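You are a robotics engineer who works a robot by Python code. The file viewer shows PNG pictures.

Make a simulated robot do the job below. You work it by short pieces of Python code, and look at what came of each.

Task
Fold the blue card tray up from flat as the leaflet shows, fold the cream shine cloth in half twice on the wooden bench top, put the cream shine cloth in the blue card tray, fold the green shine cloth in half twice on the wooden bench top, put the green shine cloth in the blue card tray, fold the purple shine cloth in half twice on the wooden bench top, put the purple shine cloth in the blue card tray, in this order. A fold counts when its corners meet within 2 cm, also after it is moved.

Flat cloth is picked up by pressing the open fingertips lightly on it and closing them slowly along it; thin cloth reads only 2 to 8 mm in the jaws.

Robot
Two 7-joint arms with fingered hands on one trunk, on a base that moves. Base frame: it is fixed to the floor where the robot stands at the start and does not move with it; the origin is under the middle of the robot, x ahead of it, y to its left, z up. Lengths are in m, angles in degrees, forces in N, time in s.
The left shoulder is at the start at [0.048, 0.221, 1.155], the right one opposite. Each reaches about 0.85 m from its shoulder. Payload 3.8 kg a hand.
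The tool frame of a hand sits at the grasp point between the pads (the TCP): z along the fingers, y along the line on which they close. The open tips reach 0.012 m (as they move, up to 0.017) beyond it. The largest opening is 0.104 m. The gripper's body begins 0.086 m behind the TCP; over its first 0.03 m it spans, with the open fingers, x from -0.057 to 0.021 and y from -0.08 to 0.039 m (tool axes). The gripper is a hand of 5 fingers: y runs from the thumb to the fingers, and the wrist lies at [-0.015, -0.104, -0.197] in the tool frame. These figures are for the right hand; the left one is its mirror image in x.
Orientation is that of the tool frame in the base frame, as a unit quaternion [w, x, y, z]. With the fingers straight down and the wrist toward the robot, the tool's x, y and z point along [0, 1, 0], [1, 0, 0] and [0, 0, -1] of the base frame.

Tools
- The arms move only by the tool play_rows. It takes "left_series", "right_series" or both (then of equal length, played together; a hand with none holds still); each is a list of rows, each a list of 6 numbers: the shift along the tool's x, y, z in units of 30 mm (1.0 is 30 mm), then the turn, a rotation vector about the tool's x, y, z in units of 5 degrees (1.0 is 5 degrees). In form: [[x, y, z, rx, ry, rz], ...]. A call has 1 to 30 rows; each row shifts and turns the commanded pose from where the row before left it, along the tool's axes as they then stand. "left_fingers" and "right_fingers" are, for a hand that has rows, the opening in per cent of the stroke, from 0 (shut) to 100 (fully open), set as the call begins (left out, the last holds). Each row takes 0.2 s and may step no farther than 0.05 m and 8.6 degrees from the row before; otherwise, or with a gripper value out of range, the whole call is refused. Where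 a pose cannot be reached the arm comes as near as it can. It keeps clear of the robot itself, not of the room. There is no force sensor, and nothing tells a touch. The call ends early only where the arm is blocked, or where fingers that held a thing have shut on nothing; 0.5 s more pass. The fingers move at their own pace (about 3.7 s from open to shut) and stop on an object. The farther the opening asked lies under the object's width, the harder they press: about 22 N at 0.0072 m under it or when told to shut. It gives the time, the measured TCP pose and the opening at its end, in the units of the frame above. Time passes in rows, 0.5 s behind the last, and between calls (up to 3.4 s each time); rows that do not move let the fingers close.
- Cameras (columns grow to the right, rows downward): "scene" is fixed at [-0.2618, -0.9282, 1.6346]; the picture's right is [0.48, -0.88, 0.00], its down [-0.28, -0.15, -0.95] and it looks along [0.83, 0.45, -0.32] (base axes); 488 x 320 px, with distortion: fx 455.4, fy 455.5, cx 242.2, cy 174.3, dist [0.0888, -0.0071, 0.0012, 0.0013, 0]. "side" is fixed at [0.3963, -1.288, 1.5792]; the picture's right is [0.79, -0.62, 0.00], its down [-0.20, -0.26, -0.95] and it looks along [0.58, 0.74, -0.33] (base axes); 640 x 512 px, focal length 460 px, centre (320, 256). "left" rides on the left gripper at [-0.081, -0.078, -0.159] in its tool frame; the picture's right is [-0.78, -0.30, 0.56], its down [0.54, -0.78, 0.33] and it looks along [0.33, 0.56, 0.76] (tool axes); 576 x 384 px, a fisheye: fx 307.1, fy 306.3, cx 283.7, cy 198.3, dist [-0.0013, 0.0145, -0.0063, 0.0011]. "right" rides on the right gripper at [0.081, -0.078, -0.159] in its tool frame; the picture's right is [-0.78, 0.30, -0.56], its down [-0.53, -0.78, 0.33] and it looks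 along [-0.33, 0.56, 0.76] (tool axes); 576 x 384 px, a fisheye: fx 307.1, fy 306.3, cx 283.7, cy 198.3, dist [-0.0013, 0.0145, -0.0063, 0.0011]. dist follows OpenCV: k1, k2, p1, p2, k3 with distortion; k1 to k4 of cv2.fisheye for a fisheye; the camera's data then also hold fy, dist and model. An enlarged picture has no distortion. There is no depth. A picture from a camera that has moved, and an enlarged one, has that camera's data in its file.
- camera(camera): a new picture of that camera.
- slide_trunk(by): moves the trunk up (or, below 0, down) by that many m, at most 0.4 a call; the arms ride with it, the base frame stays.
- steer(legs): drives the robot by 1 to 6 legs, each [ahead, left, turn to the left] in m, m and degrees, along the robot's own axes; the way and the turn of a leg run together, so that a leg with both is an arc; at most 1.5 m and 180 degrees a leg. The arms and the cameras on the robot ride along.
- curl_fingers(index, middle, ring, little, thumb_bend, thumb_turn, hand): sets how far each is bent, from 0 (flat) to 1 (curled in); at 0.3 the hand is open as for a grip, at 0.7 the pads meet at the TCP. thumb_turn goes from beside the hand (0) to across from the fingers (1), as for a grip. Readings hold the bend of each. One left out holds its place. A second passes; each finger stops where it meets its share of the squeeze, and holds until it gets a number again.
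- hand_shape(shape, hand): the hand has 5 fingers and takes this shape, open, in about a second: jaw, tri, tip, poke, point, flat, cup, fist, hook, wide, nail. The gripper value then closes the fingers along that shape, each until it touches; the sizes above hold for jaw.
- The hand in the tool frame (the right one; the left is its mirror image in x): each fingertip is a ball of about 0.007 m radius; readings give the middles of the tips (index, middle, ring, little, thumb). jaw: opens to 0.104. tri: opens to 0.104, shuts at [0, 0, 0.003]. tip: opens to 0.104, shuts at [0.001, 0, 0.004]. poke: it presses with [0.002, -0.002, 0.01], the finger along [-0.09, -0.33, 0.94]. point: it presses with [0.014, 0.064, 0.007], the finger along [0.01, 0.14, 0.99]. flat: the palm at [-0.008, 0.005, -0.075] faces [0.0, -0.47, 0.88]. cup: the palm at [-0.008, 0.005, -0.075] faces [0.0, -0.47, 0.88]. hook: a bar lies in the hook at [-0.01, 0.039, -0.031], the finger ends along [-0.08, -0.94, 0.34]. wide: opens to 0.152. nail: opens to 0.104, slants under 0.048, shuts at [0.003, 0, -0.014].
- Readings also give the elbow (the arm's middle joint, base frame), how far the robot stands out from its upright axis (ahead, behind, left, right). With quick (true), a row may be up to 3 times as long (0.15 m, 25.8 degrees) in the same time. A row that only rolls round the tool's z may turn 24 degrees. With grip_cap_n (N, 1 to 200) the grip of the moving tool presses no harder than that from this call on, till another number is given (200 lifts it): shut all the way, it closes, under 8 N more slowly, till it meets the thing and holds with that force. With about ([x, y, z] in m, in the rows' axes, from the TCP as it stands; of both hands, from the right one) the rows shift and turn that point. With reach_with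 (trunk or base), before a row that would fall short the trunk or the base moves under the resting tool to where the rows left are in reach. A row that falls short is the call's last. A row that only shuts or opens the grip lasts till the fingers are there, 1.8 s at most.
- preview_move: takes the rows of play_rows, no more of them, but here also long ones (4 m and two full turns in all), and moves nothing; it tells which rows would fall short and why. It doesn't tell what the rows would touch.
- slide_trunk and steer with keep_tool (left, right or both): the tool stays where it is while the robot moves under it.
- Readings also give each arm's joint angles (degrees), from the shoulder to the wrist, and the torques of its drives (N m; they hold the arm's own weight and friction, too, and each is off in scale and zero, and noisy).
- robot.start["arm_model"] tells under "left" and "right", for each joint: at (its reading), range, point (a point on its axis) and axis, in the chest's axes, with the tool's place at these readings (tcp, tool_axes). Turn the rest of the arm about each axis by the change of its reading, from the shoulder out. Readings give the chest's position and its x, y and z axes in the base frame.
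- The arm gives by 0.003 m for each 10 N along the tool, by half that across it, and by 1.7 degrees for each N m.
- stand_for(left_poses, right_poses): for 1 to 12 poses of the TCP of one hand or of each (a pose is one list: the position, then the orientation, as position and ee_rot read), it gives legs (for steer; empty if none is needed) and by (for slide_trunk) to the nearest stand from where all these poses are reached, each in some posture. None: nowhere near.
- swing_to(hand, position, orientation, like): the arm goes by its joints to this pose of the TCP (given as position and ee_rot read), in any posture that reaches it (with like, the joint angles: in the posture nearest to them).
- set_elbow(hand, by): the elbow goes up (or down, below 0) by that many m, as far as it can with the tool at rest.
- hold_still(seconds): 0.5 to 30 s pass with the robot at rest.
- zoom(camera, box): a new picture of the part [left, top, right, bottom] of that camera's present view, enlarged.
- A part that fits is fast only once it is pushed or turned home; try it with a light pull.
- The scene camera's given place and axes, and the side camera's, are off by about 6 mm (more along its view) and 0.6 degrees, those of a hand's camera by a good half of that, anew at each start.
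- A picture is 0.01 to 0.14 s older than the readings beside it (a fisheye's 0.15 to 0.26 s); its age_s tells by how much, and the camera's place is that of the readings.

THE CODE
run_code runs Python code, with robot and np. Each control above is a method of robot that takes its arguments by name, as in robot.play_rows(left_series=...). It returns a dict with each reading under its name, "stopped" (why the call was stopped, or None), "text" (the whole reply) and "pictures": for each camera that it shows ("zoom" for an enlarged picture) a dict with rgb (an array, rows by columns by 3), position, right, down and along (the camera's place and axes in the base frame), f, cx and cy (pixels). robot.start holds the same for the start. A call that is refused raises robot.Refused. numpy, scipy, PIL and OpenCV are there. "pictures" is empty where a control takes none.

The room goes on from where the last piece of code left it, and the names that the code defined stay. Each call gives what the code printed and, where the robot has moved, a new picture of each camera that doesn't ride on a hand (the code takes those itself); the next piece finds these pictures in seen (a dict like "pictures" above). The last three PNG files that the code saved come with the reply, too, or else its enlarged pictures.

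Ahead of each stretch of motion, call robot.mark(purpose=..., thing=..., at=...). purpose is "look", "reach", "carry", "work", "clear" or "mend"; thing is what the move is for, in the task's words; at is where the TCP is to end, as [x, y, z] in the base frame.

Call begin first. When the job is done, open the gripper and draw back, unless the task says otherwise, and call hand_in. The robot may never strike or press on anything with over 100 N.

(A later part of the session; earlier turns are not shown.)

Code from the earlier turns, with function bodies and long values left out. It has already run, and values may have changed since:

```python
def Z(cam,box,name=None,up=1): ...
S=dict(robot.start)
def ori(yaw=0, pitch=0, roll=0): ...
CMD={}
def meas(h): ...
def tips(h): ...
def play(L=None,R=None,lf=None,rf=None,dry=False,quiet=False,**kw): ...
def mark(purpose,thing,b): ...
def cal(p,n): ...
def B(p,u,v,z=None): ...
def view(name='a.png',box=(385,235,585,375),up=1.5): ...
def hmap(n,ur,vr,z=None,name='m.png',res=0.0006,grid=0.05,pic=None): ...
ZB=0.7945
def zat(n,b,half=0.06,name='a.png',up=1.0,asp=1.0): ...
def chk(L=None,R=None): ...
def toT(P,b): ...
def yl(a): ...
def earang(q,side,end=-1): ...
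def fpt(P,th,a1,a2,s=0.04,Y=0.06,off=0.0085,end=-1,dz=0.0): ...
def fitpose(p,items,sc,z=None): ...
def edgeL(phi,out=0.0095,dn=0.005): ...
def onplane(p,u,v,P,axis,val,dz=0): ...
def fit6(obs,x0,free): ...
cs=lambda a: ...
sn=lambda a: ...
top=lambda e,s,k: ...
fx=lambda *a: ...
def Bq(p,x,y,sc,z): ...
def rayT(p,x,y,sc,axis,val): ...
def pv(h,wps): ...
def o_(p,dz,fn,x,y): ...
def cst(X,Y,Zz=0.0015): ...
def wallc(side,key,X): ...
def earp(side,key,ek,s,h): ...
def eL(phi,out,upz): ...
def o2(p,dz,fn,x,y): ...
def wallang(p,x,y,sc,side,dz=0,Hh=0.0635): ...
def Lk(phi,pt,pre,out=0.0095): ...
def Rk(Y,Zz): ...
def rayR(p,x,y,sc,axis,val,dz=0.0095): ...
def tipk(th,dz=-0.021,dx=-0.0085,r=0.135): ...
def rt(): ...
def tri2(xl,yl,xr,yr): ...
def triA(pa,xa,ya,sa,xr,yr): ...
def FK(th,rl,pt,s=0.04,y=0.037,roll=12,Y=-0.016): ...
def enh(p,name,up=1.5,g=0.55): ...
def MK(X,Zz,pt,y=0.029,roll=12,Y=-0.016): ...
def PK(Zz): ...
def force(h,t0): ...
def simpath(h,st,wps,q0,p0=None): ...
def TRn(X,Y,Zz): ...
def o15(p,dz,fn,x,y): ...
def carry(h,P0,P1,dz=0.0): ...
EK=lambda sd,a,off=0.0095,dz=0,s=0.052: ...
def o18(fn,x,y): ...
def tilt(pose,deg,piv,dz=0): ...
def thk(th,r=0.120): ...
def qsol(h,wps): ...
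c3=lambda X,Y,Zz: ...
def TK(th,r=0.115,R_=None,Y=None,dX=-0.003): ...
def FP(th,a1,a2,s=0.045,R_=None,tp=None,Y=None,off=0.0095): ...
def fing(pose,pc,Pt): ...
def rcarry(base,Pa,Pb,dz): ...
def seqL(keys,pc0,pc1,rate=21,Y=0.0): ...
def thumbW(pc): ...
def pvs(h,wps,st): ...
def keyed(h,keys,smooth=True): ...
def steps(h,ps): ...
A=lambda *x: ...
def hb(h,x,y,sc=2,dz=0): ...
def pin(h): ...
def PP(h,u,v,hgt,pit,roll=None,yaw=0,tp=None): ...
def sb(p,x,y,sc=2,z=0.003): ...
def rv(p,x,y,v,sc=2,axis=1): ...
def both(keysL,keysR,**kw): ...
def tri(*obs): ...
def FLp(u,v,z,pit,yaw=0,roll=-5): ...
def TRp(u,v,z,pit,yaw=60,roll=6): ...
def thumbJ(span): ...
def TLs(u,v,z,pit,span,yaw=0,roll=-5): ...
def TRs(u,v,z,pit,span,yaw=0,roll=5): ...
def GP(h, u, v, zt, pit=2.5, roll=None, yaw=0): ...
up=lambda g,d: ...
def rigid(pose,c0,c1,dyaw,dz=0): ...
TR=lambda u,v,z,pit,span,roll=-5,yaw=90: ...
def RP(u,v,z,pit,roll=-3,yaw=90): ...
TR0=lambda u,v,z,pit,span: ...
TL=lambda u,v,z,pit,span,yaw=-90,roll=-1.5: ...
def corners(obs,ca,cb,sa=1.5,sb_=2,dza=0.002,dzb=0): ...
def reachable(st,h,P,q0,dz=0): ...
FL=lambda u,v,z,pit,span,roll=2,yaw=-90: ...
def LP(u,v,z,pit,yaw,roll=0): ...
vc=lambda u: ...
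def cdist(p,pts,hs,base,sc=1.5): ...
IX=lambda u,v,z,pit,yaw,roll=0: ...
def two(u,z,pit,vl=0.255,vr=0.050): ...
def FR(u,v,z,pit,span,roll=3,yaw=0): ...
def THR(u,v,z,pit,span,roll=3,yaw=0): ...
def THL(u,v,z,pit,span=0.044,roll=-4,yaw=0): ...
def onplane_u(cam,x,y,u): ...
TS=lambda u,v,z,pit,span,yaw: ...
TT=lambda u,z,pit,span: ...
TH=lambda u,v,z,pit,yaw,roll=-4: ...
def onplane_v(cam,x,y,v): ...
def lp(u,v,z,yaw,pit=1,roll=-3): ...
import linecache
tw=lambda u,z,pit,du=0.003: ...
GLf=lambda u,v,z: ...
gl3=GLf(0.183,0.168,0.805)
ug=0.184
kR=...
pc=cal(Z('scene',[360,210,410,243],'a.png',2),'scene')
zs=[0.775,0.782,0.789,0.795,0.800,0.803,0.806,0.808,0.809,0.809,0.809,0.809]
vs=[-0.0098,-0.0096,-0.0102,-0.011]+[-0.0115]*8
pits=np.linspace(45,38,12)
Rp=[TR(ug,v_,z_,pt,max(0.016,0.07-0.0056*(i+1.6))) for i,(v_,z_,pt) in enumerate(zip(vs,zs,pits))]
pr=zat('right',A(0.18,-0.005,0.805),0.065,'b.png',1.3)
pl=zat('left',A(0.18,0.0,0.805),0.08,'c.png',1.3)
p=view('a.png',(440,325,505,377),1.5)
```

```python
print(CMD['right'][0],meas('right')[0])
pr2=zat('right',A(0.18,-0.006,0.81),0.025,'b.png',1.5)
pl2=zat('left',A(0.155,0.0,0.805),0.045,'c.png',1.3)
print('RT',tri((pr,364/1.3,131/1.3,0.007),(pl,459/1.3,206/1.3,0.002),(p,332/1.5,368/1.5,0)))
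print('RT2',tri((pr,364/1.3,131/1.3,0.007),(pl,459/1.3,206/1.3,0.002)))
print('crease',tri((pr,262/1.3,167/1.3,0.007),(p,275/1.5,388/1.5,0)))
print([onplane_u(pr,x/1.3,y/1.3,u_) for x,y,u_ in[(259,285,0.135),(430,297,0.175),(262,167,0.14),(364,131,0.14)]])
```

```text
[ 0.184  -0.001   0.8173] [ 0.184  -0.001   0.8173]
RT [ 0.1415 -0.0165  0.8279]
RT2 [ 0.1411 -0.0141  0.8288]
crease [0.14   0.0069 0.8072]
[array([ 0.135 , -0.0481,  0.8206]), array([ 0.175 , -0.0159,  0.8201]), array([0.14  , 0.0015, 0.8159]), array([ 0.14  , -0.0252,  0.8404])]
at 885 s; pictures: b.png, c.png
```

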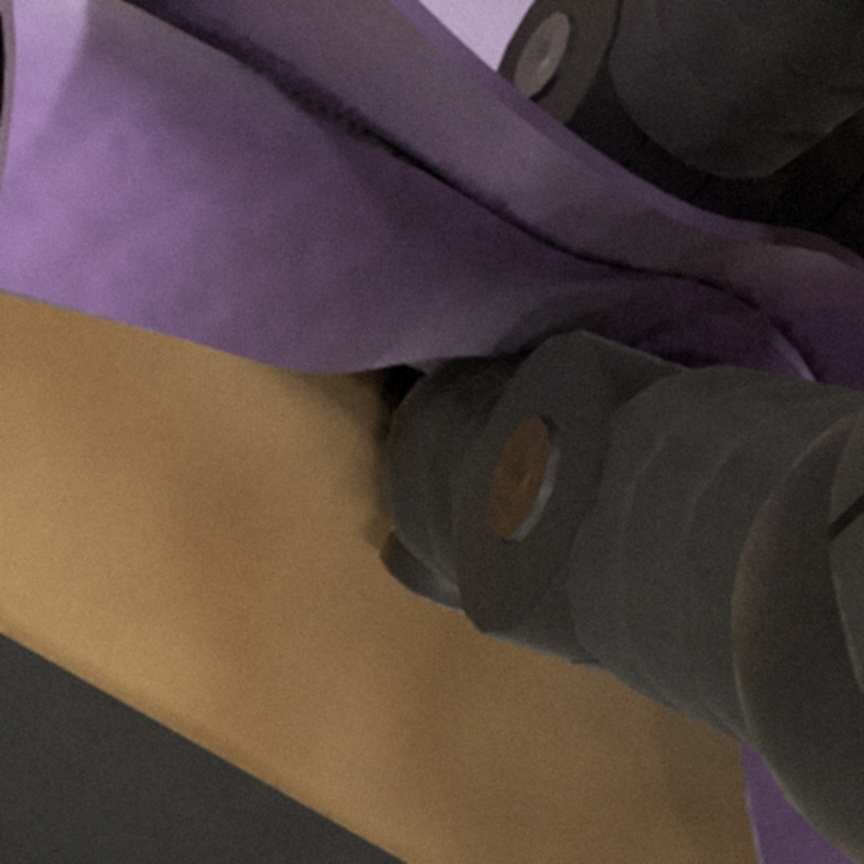

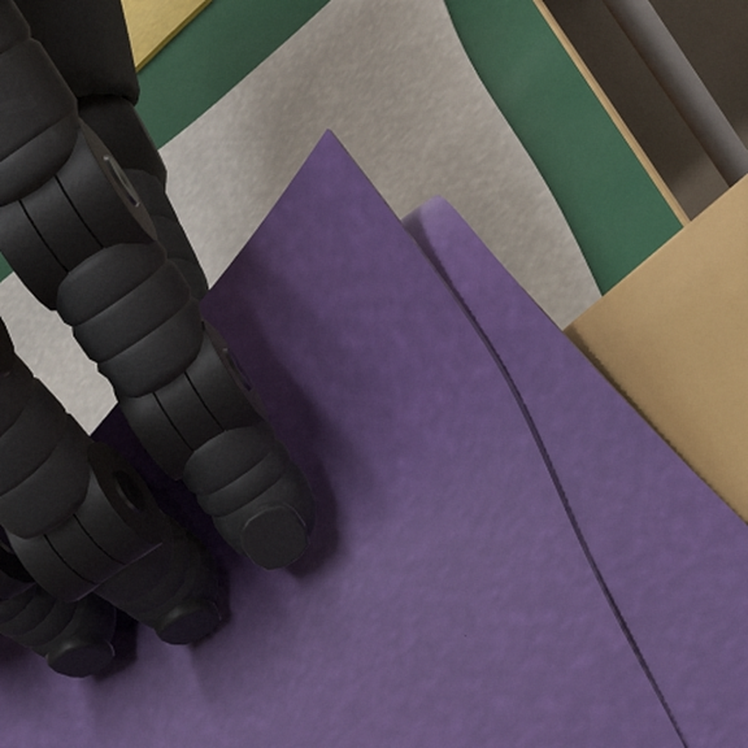

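```python
pr_=pin('right');print(pr_, meas('right')[0]+meas('right')[1]@pr_)
kR=[(4,RP(0.1856,0.006,0.845,34,-5)),(9,RP(0.1865,0.046,0.886,23,-4)),(14,RP(0.1875,0.10,0.897,10,-2)),(20,RP(0.189,0.160,0.864,-4,0))]
gl4=up(GP('left',0.18,0.33,0.806,8,-1.5,-90),0.06)
kL=[(7,gl3),(10,up(gl3,0.032)),(20,gl4)]
mark('work','purple shine cloth',RP(0.189,0.188,0.826,-30,0)[0])
r=both(kL,kR)
ps=cal(Z('scene',[330,180,400,232],'a.png',2),'scene')
p1=zat('left',A(0.17,0.19,0.82),0.085,'b.png',1.5)
p2=zat('right',A(0.17,0.18,0.82),0.085,'c.png',1.5)
```

```text
[-0.0012 -0.0031  0.0046] [ 0.1856 -0.0004  0.8119]
(np.float64(0.0231), np.float64(1.1)) (np.float64(0.0147), np.float64(3.0))
 chk left err 0.0001 (0.056, 'elb', 'upper') [ 26.  58. -28.  92. 104. -75. -74.] [-0.113  0.56   1.073]
 chk right err 0.0 (0.075, 'palm2', 'bench') [ 61.  12. -69.  77.  77. -68. -42.] [-0.02  -0.17   1.069]
 armarm (0.049, 'palm2', 'palm2')
left p [0.1802 0.3314 0.8696] err mm [0.2 1.4 0.1] rot [-0.2 -0.2  0. ] gap 0.038 q [24.8, 57.6, -26.9, 92.3, 103.4, -74.9, -74.5] elb [-0.114  0.56   1.072] (0.056, 'elb', 'upper')
right p [0.1875 0.1639 0.8677] err mm [-0.3  0.5 -0.6] rot [-0.2  0.  -0.1] gap 0.0 q [60.1, 11.9, -68.0, 76.8, 75.7, -68.8, -41.8] elb [-0.021 -0.168  1.066] (0.123, 'palm2', 'bench')
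at 890 s; pictures: scene, side, a.png, b.png, c.png
```

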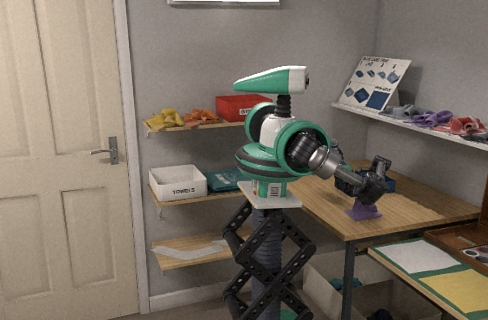

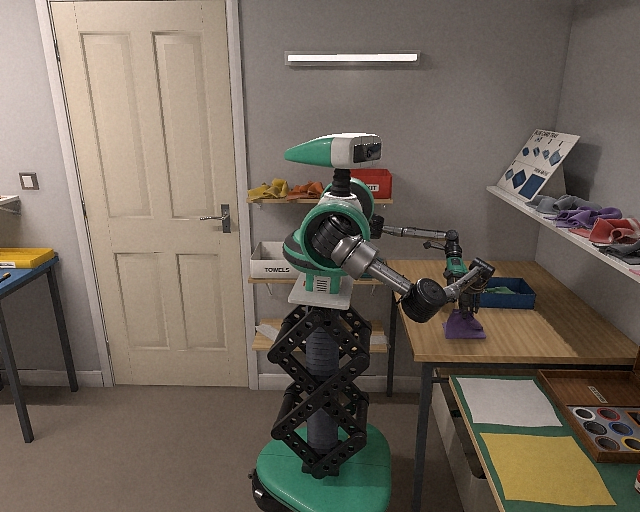

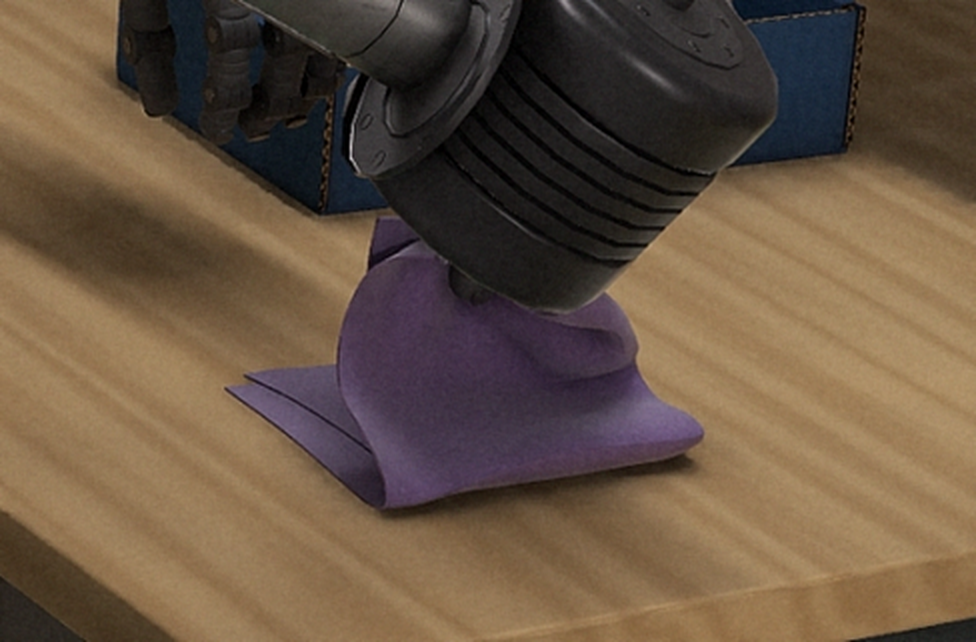

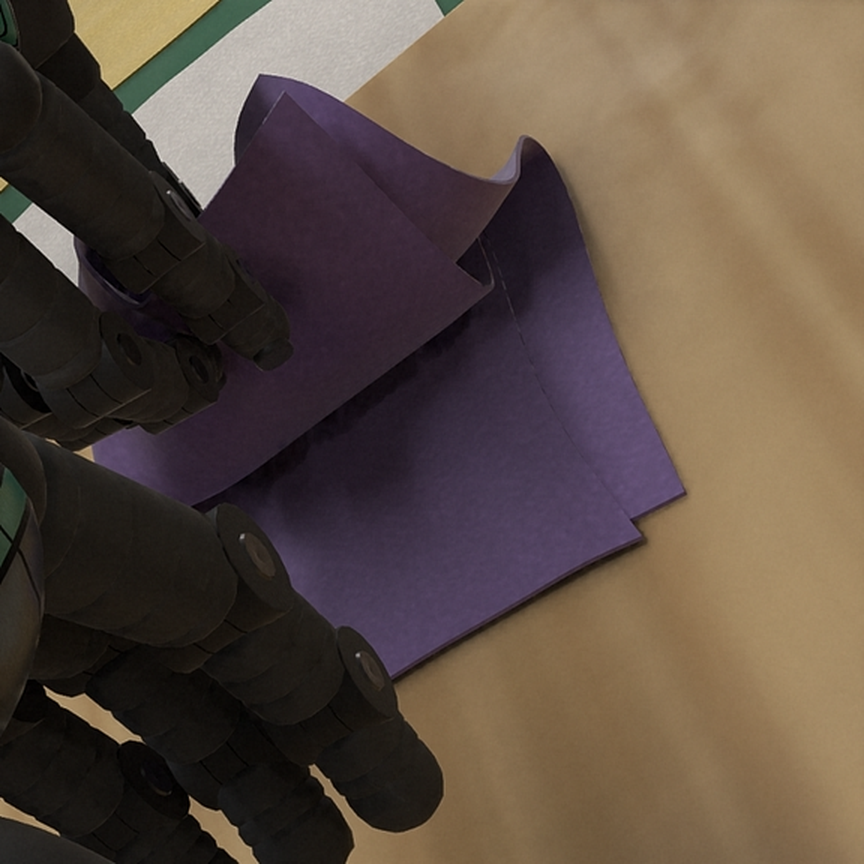

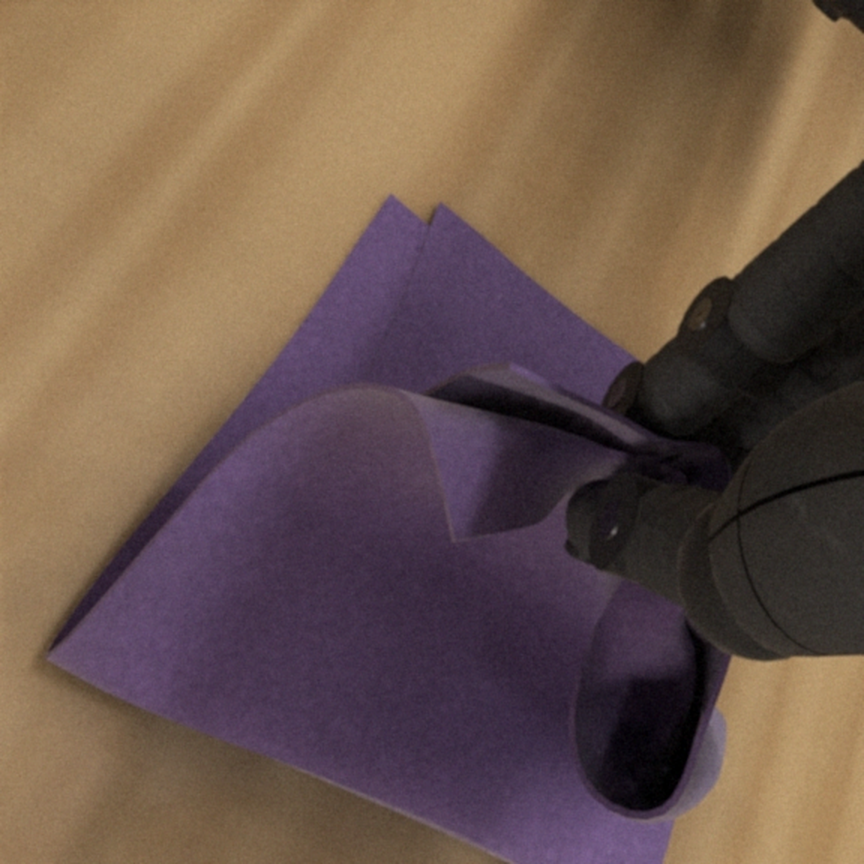

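```python
print(B(p1,686/1.5,493/1.5,ZB+0.003).round(4),B(p1,644/1.5,539/1.5,ZB+0.005).round(4),B(p2,391/1.5,194/1.5,ZB+0.009).round(4),B(p2,441/1.5,203/1.5,ZB+0.011).round(4))
print('RT',tri((p1,283/1.5,90/1.5,0.002),(ps,377/2,218/2,0)))
kR=[(3,RP(0.189,0.176,0.847,-16,0)),(7,RP(0.189,0.188,0.826,-31,0))]
r=both(None,kR)
print(tips('right').round(4))
p=view('a.png',(435,300,500,352),1.5)
p1=zat('left',A(0.18,0.19,0.82),0.08,'b.png',1.5)
p2=zat('right',A(0.18,0.18,0.81),0.085,'c.png',1.5)
```

```text
[0.1286 0.2197 0.7975] [0.1398 0.2259 0.7995] [0.133  0.2232 0.8035] [0.1446 0.228  0.8055]
RT [0.1484 0.1593 0.8861]
(np.float64(0.0094), np.float64(4.7))
 chk right err 0.0 (0.068, 'palm2', 'bench') [ 68. -12. -81.  49.  65. -79. -35.] [-0.004 -0.046  1.101]
 armarm (0.032, 'palm2', 'palm2')
right p [0.1883 0.1931 0.8284] err mm [0.5 0.1 0.1] rot [-0.1  0.1  0.1] gap 0.0 q [70.5, -11.8, -85.5, 48.9, 69.9, -77.0, -34.8] elb [-0.    -0.047  1.109] (0.068, 'palm2', 'bench')
[[0.183  0.1957 0.8212]
 [0.1999 0.1925 0.8247]
 [0.2164 0.1934 0.8286]
 [0.2317 0.2009 0.838 ]
 [0.1883 0.1857 0.8283]]
at 892 s; pictures: scene, side, a.png, b.png, c.png
```

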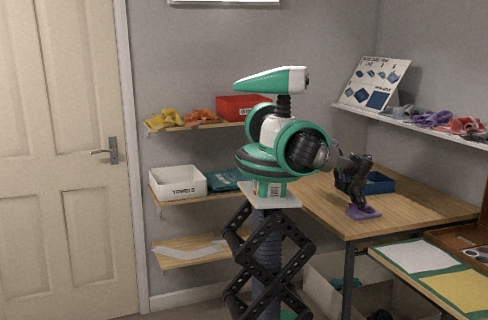

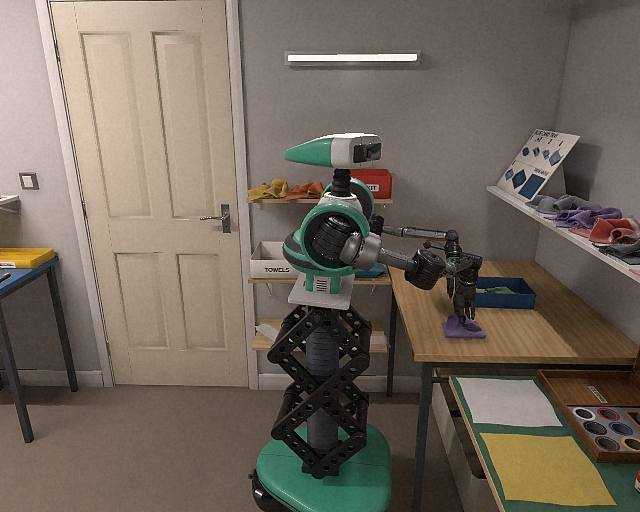

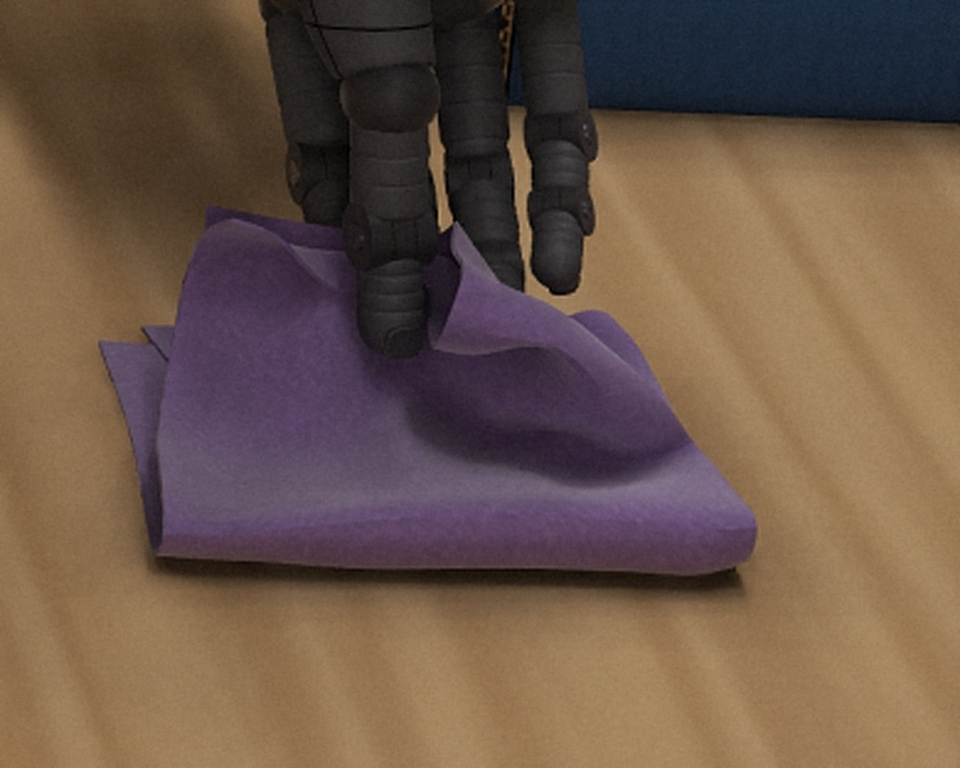

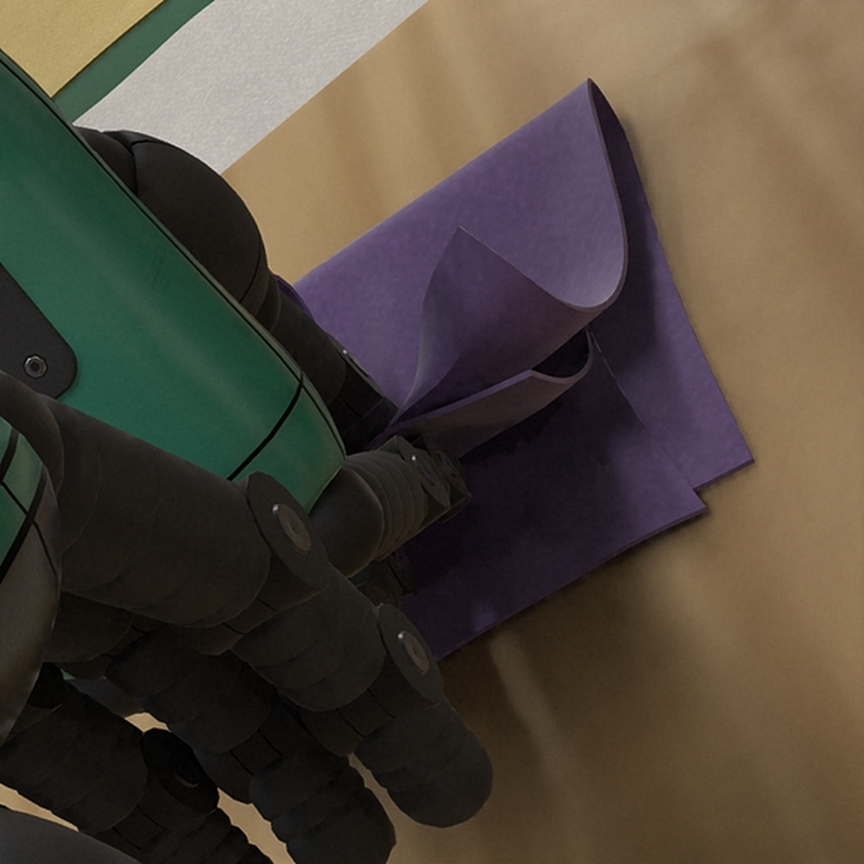

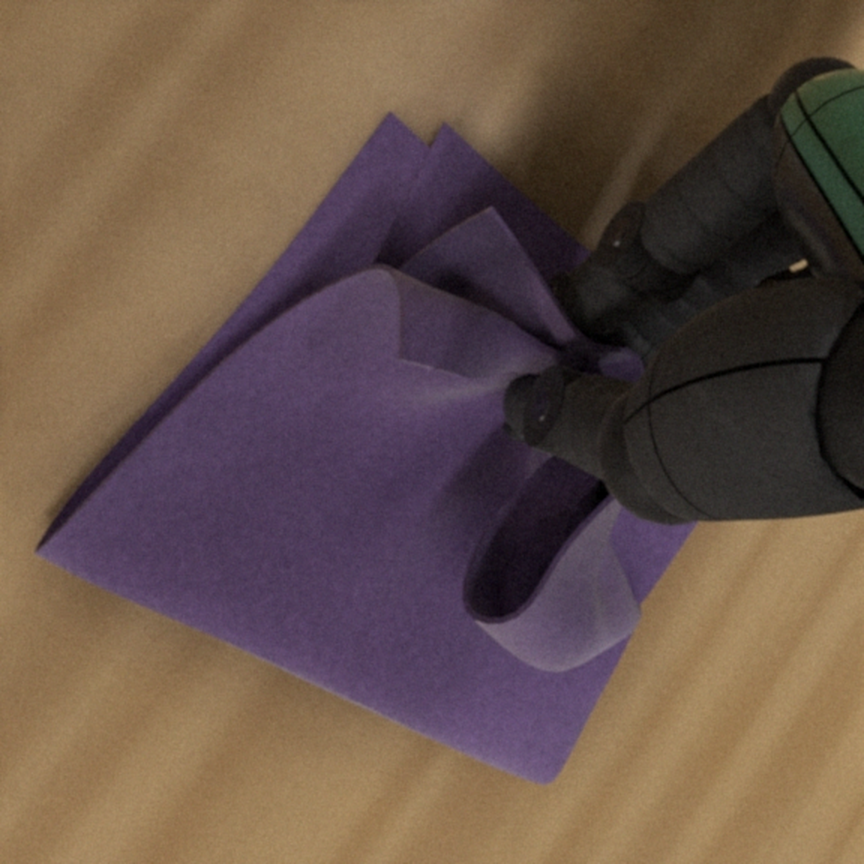

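```python
kR=[(3,TR0(0.188,0.187,0.8275,-17,0.027)),(7,TR0(0.188,0.192,0.826,-2,0.042))]
mark('clear','purple shine cloth',kR[-1][1][0])
gl5=up(GP('left',0.18,0.355,0.806,10,-1.5,-90),0.045)
r=both([(5,gl5),(7,gl5)],kR,rf=27)
print(tips('right').round(4))
p=view('a.png',(435,300,500,352),1.5)
p1=zat('left',A(0.18,0.19,0.82),0.08,'b.png',1.5)
p2=zat('right',A(0.18,0.18,0.81),0.085,'c.png',1.5)
```

```text
(np.float64(0.0077), np.float64(0.5)) (np.float64(0.0039), np.float64(5.4))
 chk left err 0.0001 (0.056, 'elb', 'upper') [ 23.  58. -26.  87. 106. -76. -81.] [-0.119  0.562  1.07 ]
 chk right err 0.0 (0.07, 'palm2', 'bench') [ 61.   4. -74.  66.  79. -60. -45.] [-0.016 -0.127  1.064]
 armarm (0.034, 'palm2', 'palm2')
left p [0.1804 0.3549 0.8537] err mm [ 0.4 -0.1 -0.8] rot [ 0.1 -0.   0.1] gap 0.038 q [22.9, 57.6, -25.4, 87.4, 106.2, -76.1, -80.7] elb [-0.119  0.561  1.069] (0.056, 'elb', 'upper')
right p [0.1888 0.2144 0.8275] err mm [ 0.8  0.3 -0.2] rot [-0.  -0.1  0. ] gap 0.0284 q [62.5, 4.3, -77.1, 65.4, 81.0, -58.6, -44.6] elb [-0.012 -0.128  1.071] (0.083, 'palm2', 'bench')
[[0.1832 0.2349 0.8223]
 [0.2001 0.235  0.8232]
 [0.2156 0.2374 0.8267]
 [0.2314 0.238  0.8388]
 [0.1892 0.1916 0.8246]]
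at 894 s; pictures: scene, side, a.png, b.png, c.png
```

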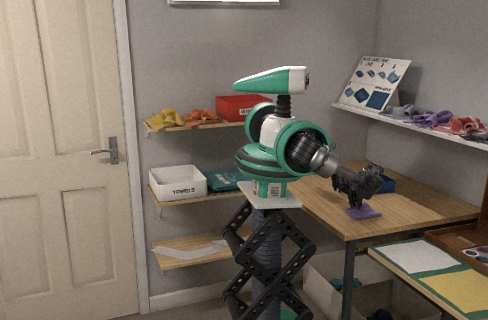

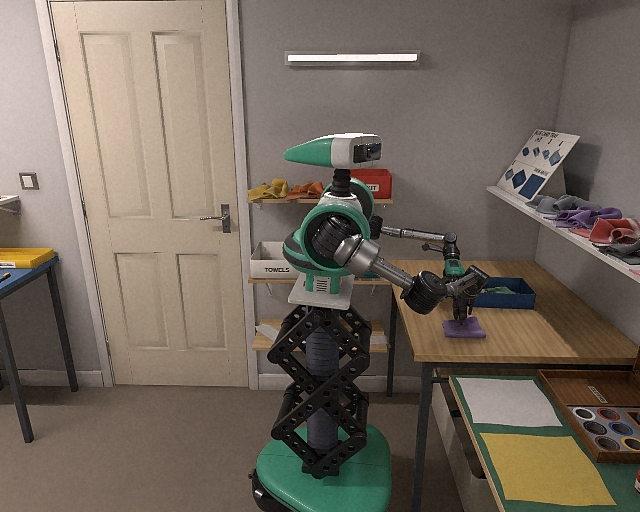

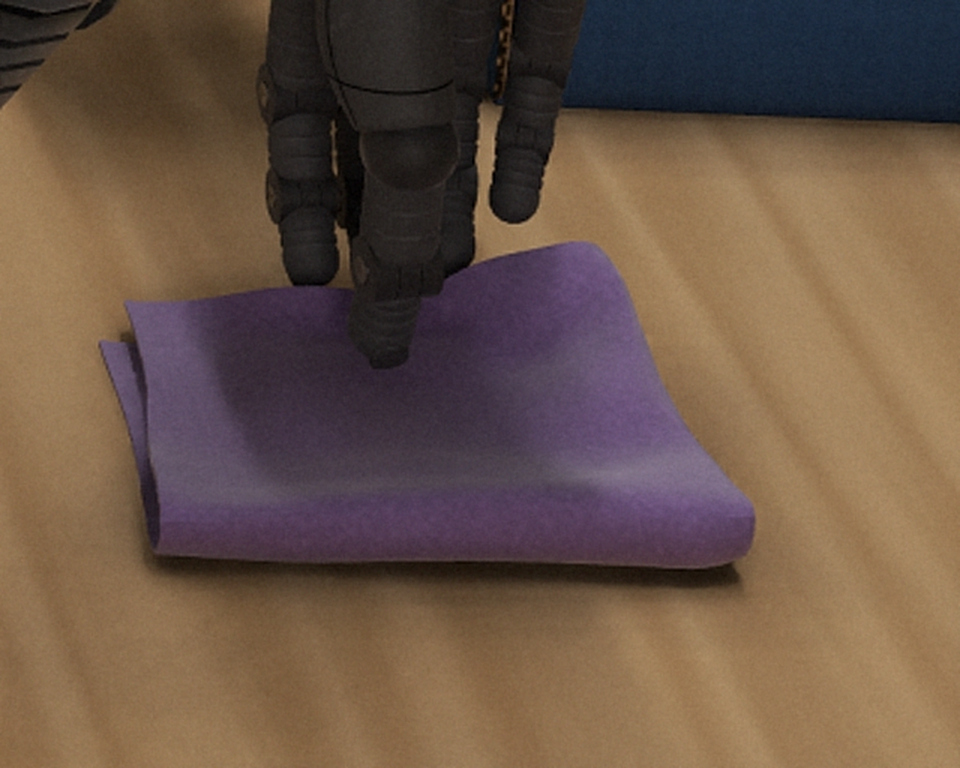

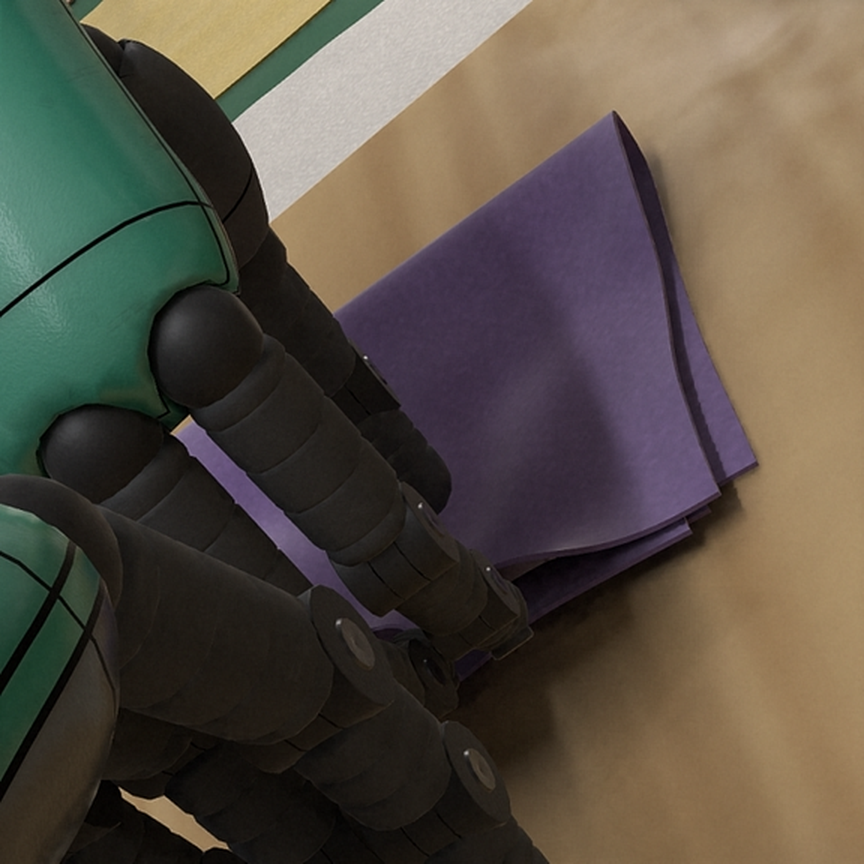

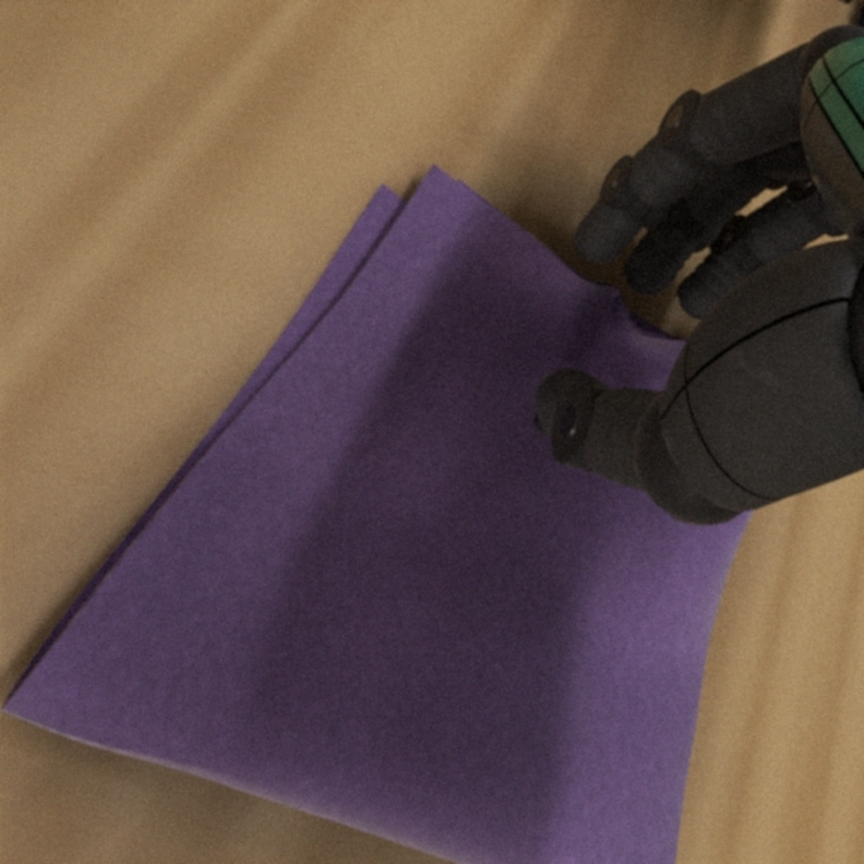

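```python
pz=zat('left',A(0.138,0.222,0.802),0.02,'a.png',1.5)
pz2=zat('right',A(0.138,0.222,0.808),0.02,'b.png',1.5)
print('RB',tri((p1,721/1.5,493/1.5,0.002),(p2,434/1.5,164/1.5,0.008),(p,125/1.5,301/1.5,0)))
print('LB',tri((p1,758/1.5,466/1.5,0.002),(p2,383/1.5,183/1.5,0.008),(p,99/1.5,341/1.5,0)))
print('RB',tri((p1,721/1.5,493/1.5,0.002),(p2,434/1.5,164/1.5,0.008)),'LB',tri((p1,758/1.5,466/1.5,0.002),(p2,383/1.5,183/1.5,0.008)))
```

```text
RB [0.1376 0.2313 0.8048]
LB [0.1302 0.2229 0.7979]
RB [0.1375 0.2315 0.8055] LB [0.1302 0.2232 0.7986]
at 894 s; pictures: a.png, b.png
```

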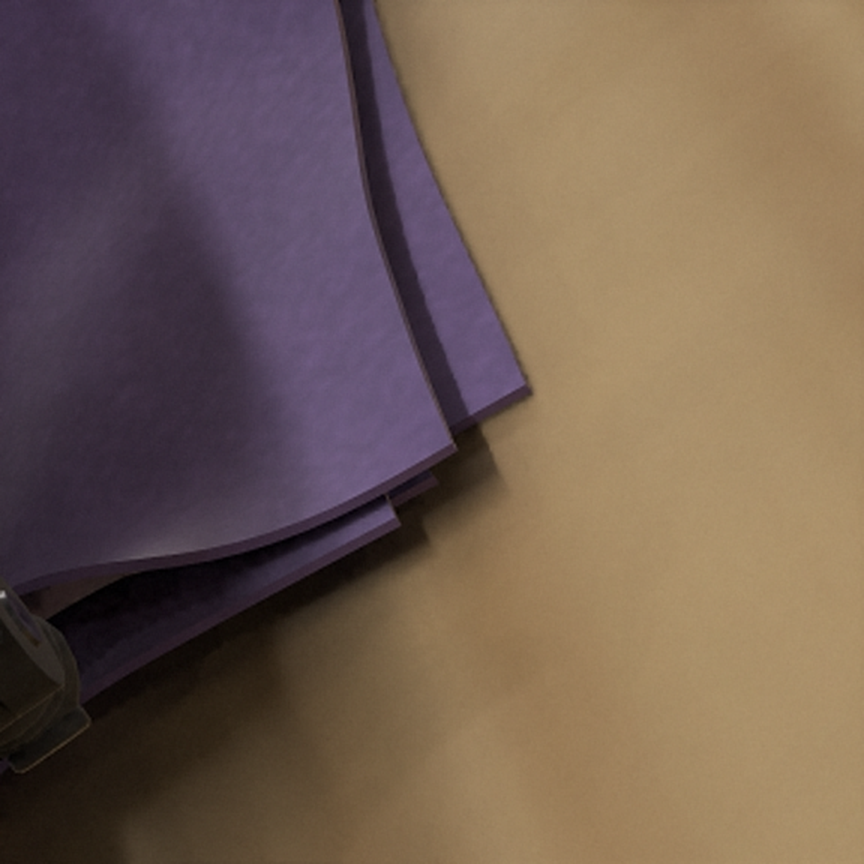

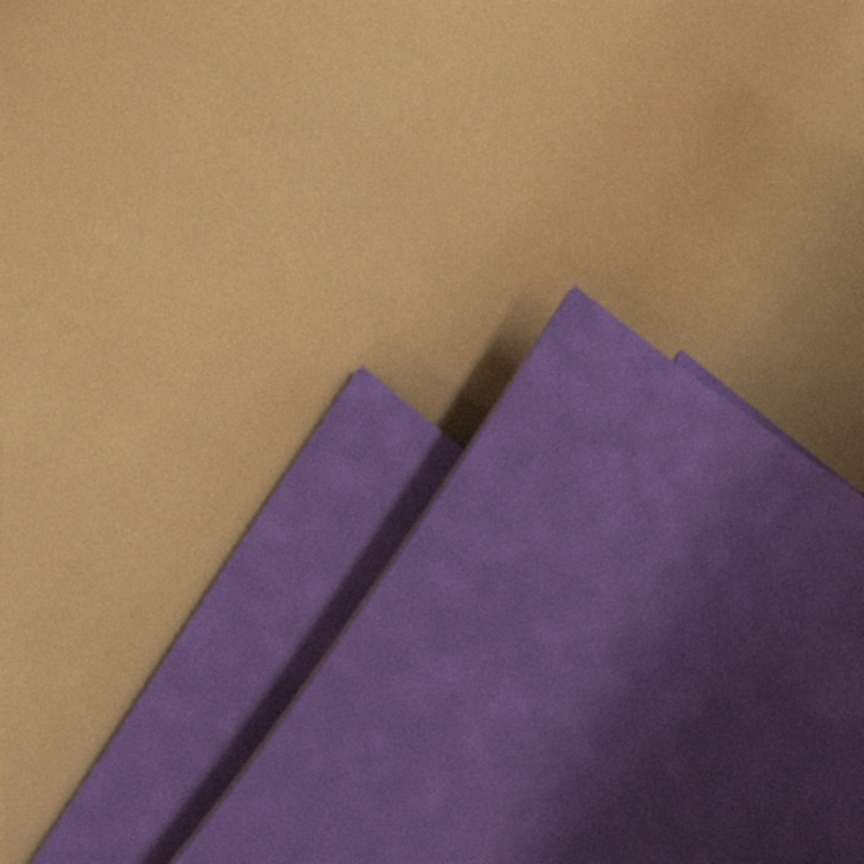

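```python
Cn={'RB':tri((pz,456/1.5,445/1.5,0.002),(pz2,575/1.5,287/1.5,0.008)),'RT':tri((pz,399/1.5,520/1.5,0.002),(pz2,680/1.5,351/1.5,0.008)),'LB':tri((pz,530/1.5,388/1.5,0.002),(pz2,360/1.5,367/1.5,0.008))}
print(Cn)
cdist(pz,{'RB':(456,445),'RT':(399,520),'LT':(436,479),'LB':(530,388)},[0.0075,0.005,0.0027,0.0],Cn['LB'][2]+0.002)
```

```text
{'RB': array([0.1374, 0.2315, 0.8056]), 'RT': array([0.1454, 0.2329, 0.8032]), 'LB': array([0.1299, 0.2229, 0.7989])}
RB [0.135  0.233  0.8084]
RT [0.1431 0.2342 0.8059]
LT [0.1389 0.2296 0.8036]
LB [0.1277 0.2233 0.8009]
{'RBRT': (0.0086, 0.0082), 'RBLT': (0.007, 0.0051), 'RBLB': (0.0142, 0.0121), 'RTLT': (0.0066, 0.0062), 'RTLB': (0.0195, 0.0188), 'LTLB': (0.0131, 0.0128)}
at 894 s; pictures: none, as the robot has not moved
```

```python
print(sb(p,160,553,1.5,0.008),sb(p,752,545,1.5,0.01),onplane_u(p,165/1.5,500/1.5,0.127))
g0=GP('right',0.186,0.124,0.8145,0.5,2,6)
kR=[(3,TR0(0.188,0.194,0.848,2,0.044)),(9,(A(0.19,0.178,0.868),ori(52,1,1))),(16,up(g0,0.028))]
mark('mend','purple shine cloth',g0[0])
r=both(None,kR,rf=50)
print(tips('right').round(4))
p=view('a.png',(435,300,500,352),1.5)
pz=zat('left',A(0.138,0.222,0.802),0.02,'b.png',1.5)
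hmap('right',(0.09,0.29),(0.07,0.27),ZB+0.018,'m3.png',0.0003,0.01)
```

```text
[0.1194 0.1061 0.8025] [0.2563 0.1106 0.8045] [0.127  0.1349 0.8008]
(np.float64(0.0101), np.float64(8.3))
 chk right err 0.0 (0.09, 'palm2', 'bench') [ 52.  20. -75. 102.  18. -77.  65.] [-0.059 -0.206  1.033]
 armarm (0.066, 'palm2', 'palm2')
right p [0.1866 0.1239 0.8533] err mm [ 0.6 -0.1  0.1] rot [ 0.2 -0.1 -0.1] gap 0.0512 q [50.9, 20.4, -73.9, 102.4, 17.8, -77.2, 64.9] elb [-0.06  -0.206  1.031] (0.108, 'palm2', 'bench')
[[0.2177 0.1335 0.8495]
 [0.2205 0.1173 0.8491]
 [0.2215 0.1012 0.8526]
 [0.2258 0.0842 0.8639]
 [0.1527 0.12   0.8502]]
at 897 s; pictures: scene, side, a.png, b.png, m3.png
```

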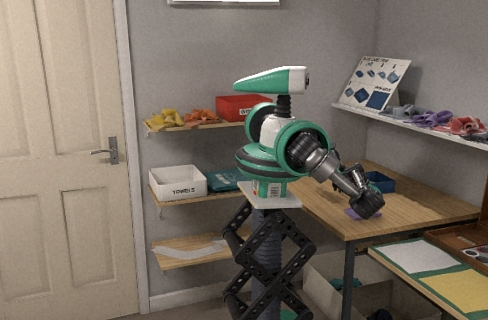

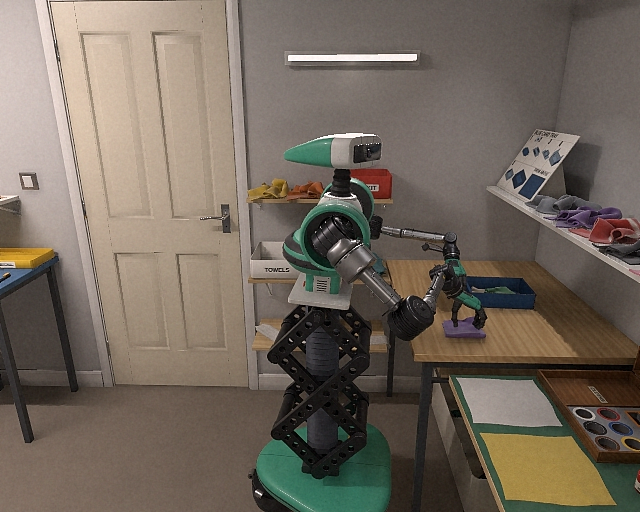

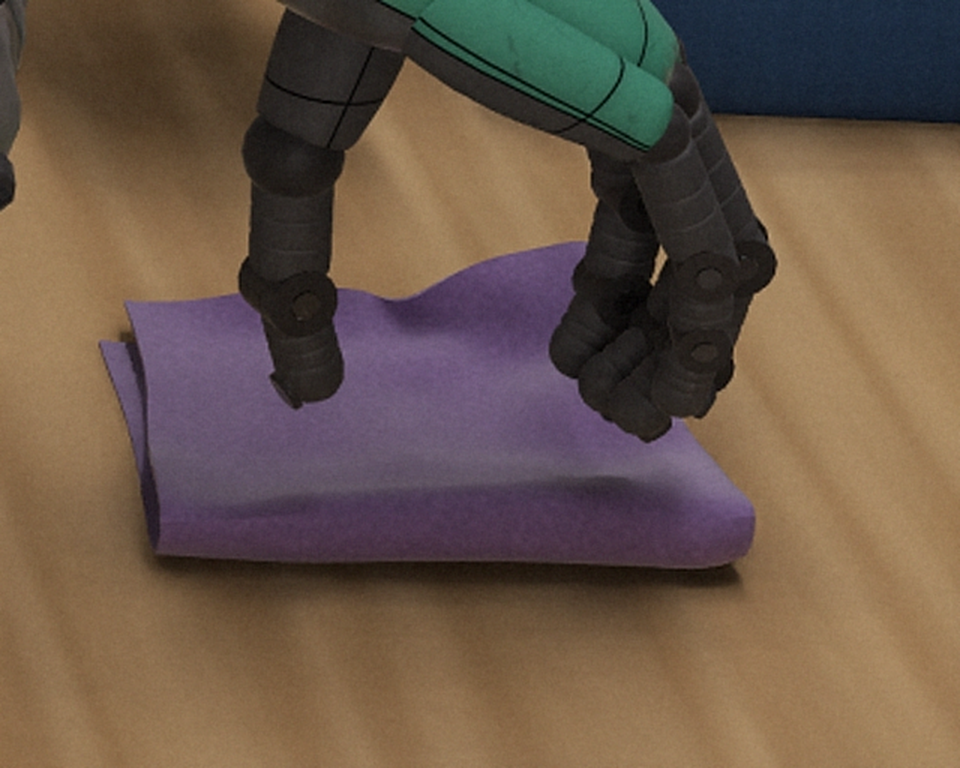

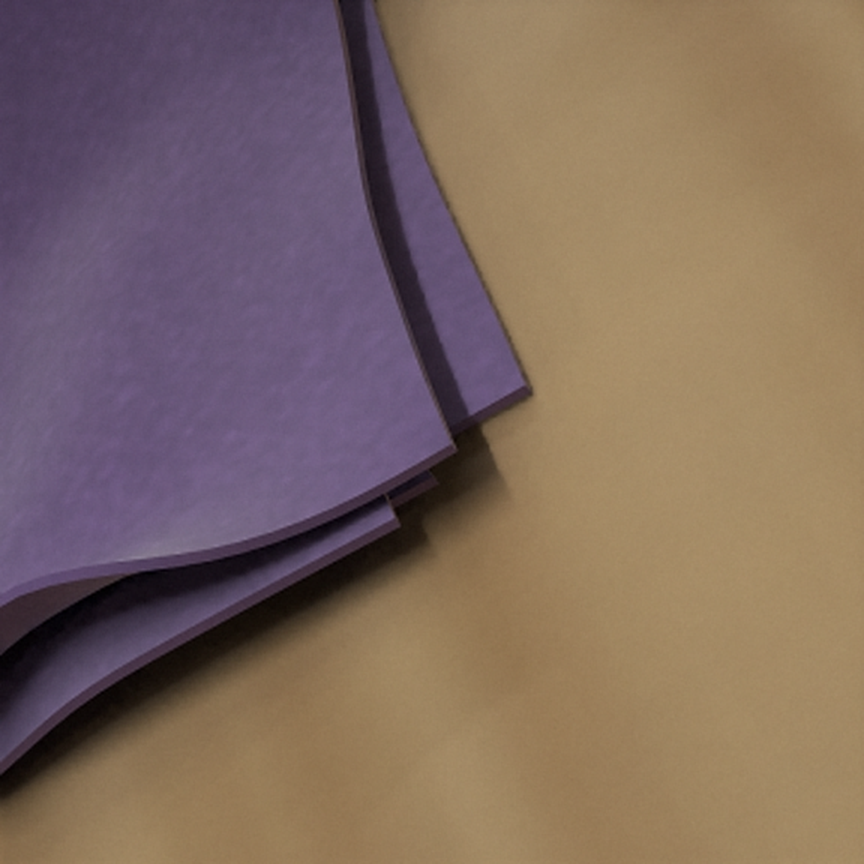

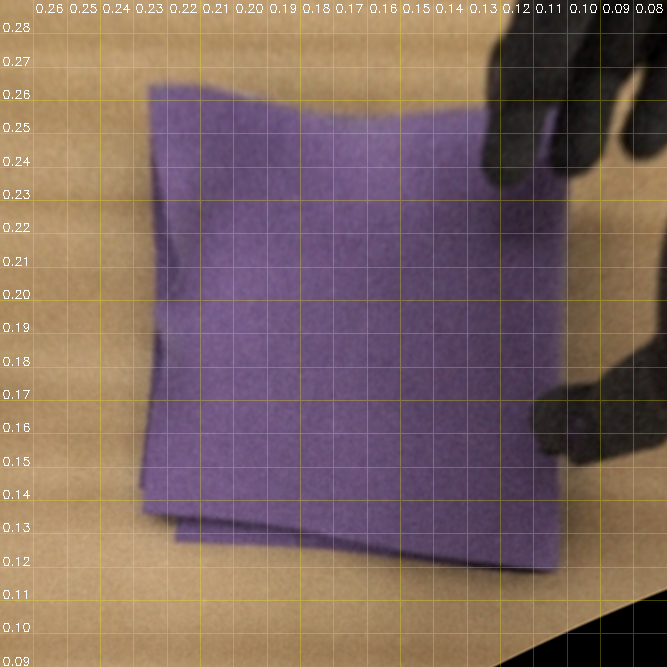

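```python
g0=GP('right',0.186,0.132,0.8142,0.8,2,6)
g1=rigid(g0,(0.28,0.12),(0.278,0.12),3.0)
r=both(None,[(2,up(g0,0.018)),(6,g0),(10,g1)])
print(tips('right').round(4))
p=view('a.png',(435,300,500,352),1.5)
pz=zat('left',A(0.138,0.222,0.802),0.02,'b.png',1.5)
hmap('right',(0.09,0.29),(0.07,0.27),ZB+0.016,'m3.png',0.0003,0.01)
```

```text
(np.float64(0.0068), np.float64(1.0))
 chk right err 0.0001 (0.08, 'palm2', 'bench') [ 49.  21. -76. 100.  16. -72.  64.] [-0.066 -0.206  1.025]
 armarm (0.138, 'palm2', 'cam')
right p [0.184  0.1267 0.8242] err mm [ 0.5 -0.3 -0.7] rot [-0.1 -0.  -0.1] gap 0.0512 q [50.0, 20.6, -76.5, 99.6, 16.7, -71.9, 64.0] elb [-0.065 -0.206  1.026] (0.08, 'palm2', 'bench')
[[0.2146 0.138  0.8205]
 [0.2182 0.1219 0.8201]
 [0.2201 0.1059 0.8237]
 [0.2253 0.0892 0.8351]
 [0.1504 0.1211 0.821 ]]
at 900 s; pictures: scene, side, a.png, b.png, m3.png
```

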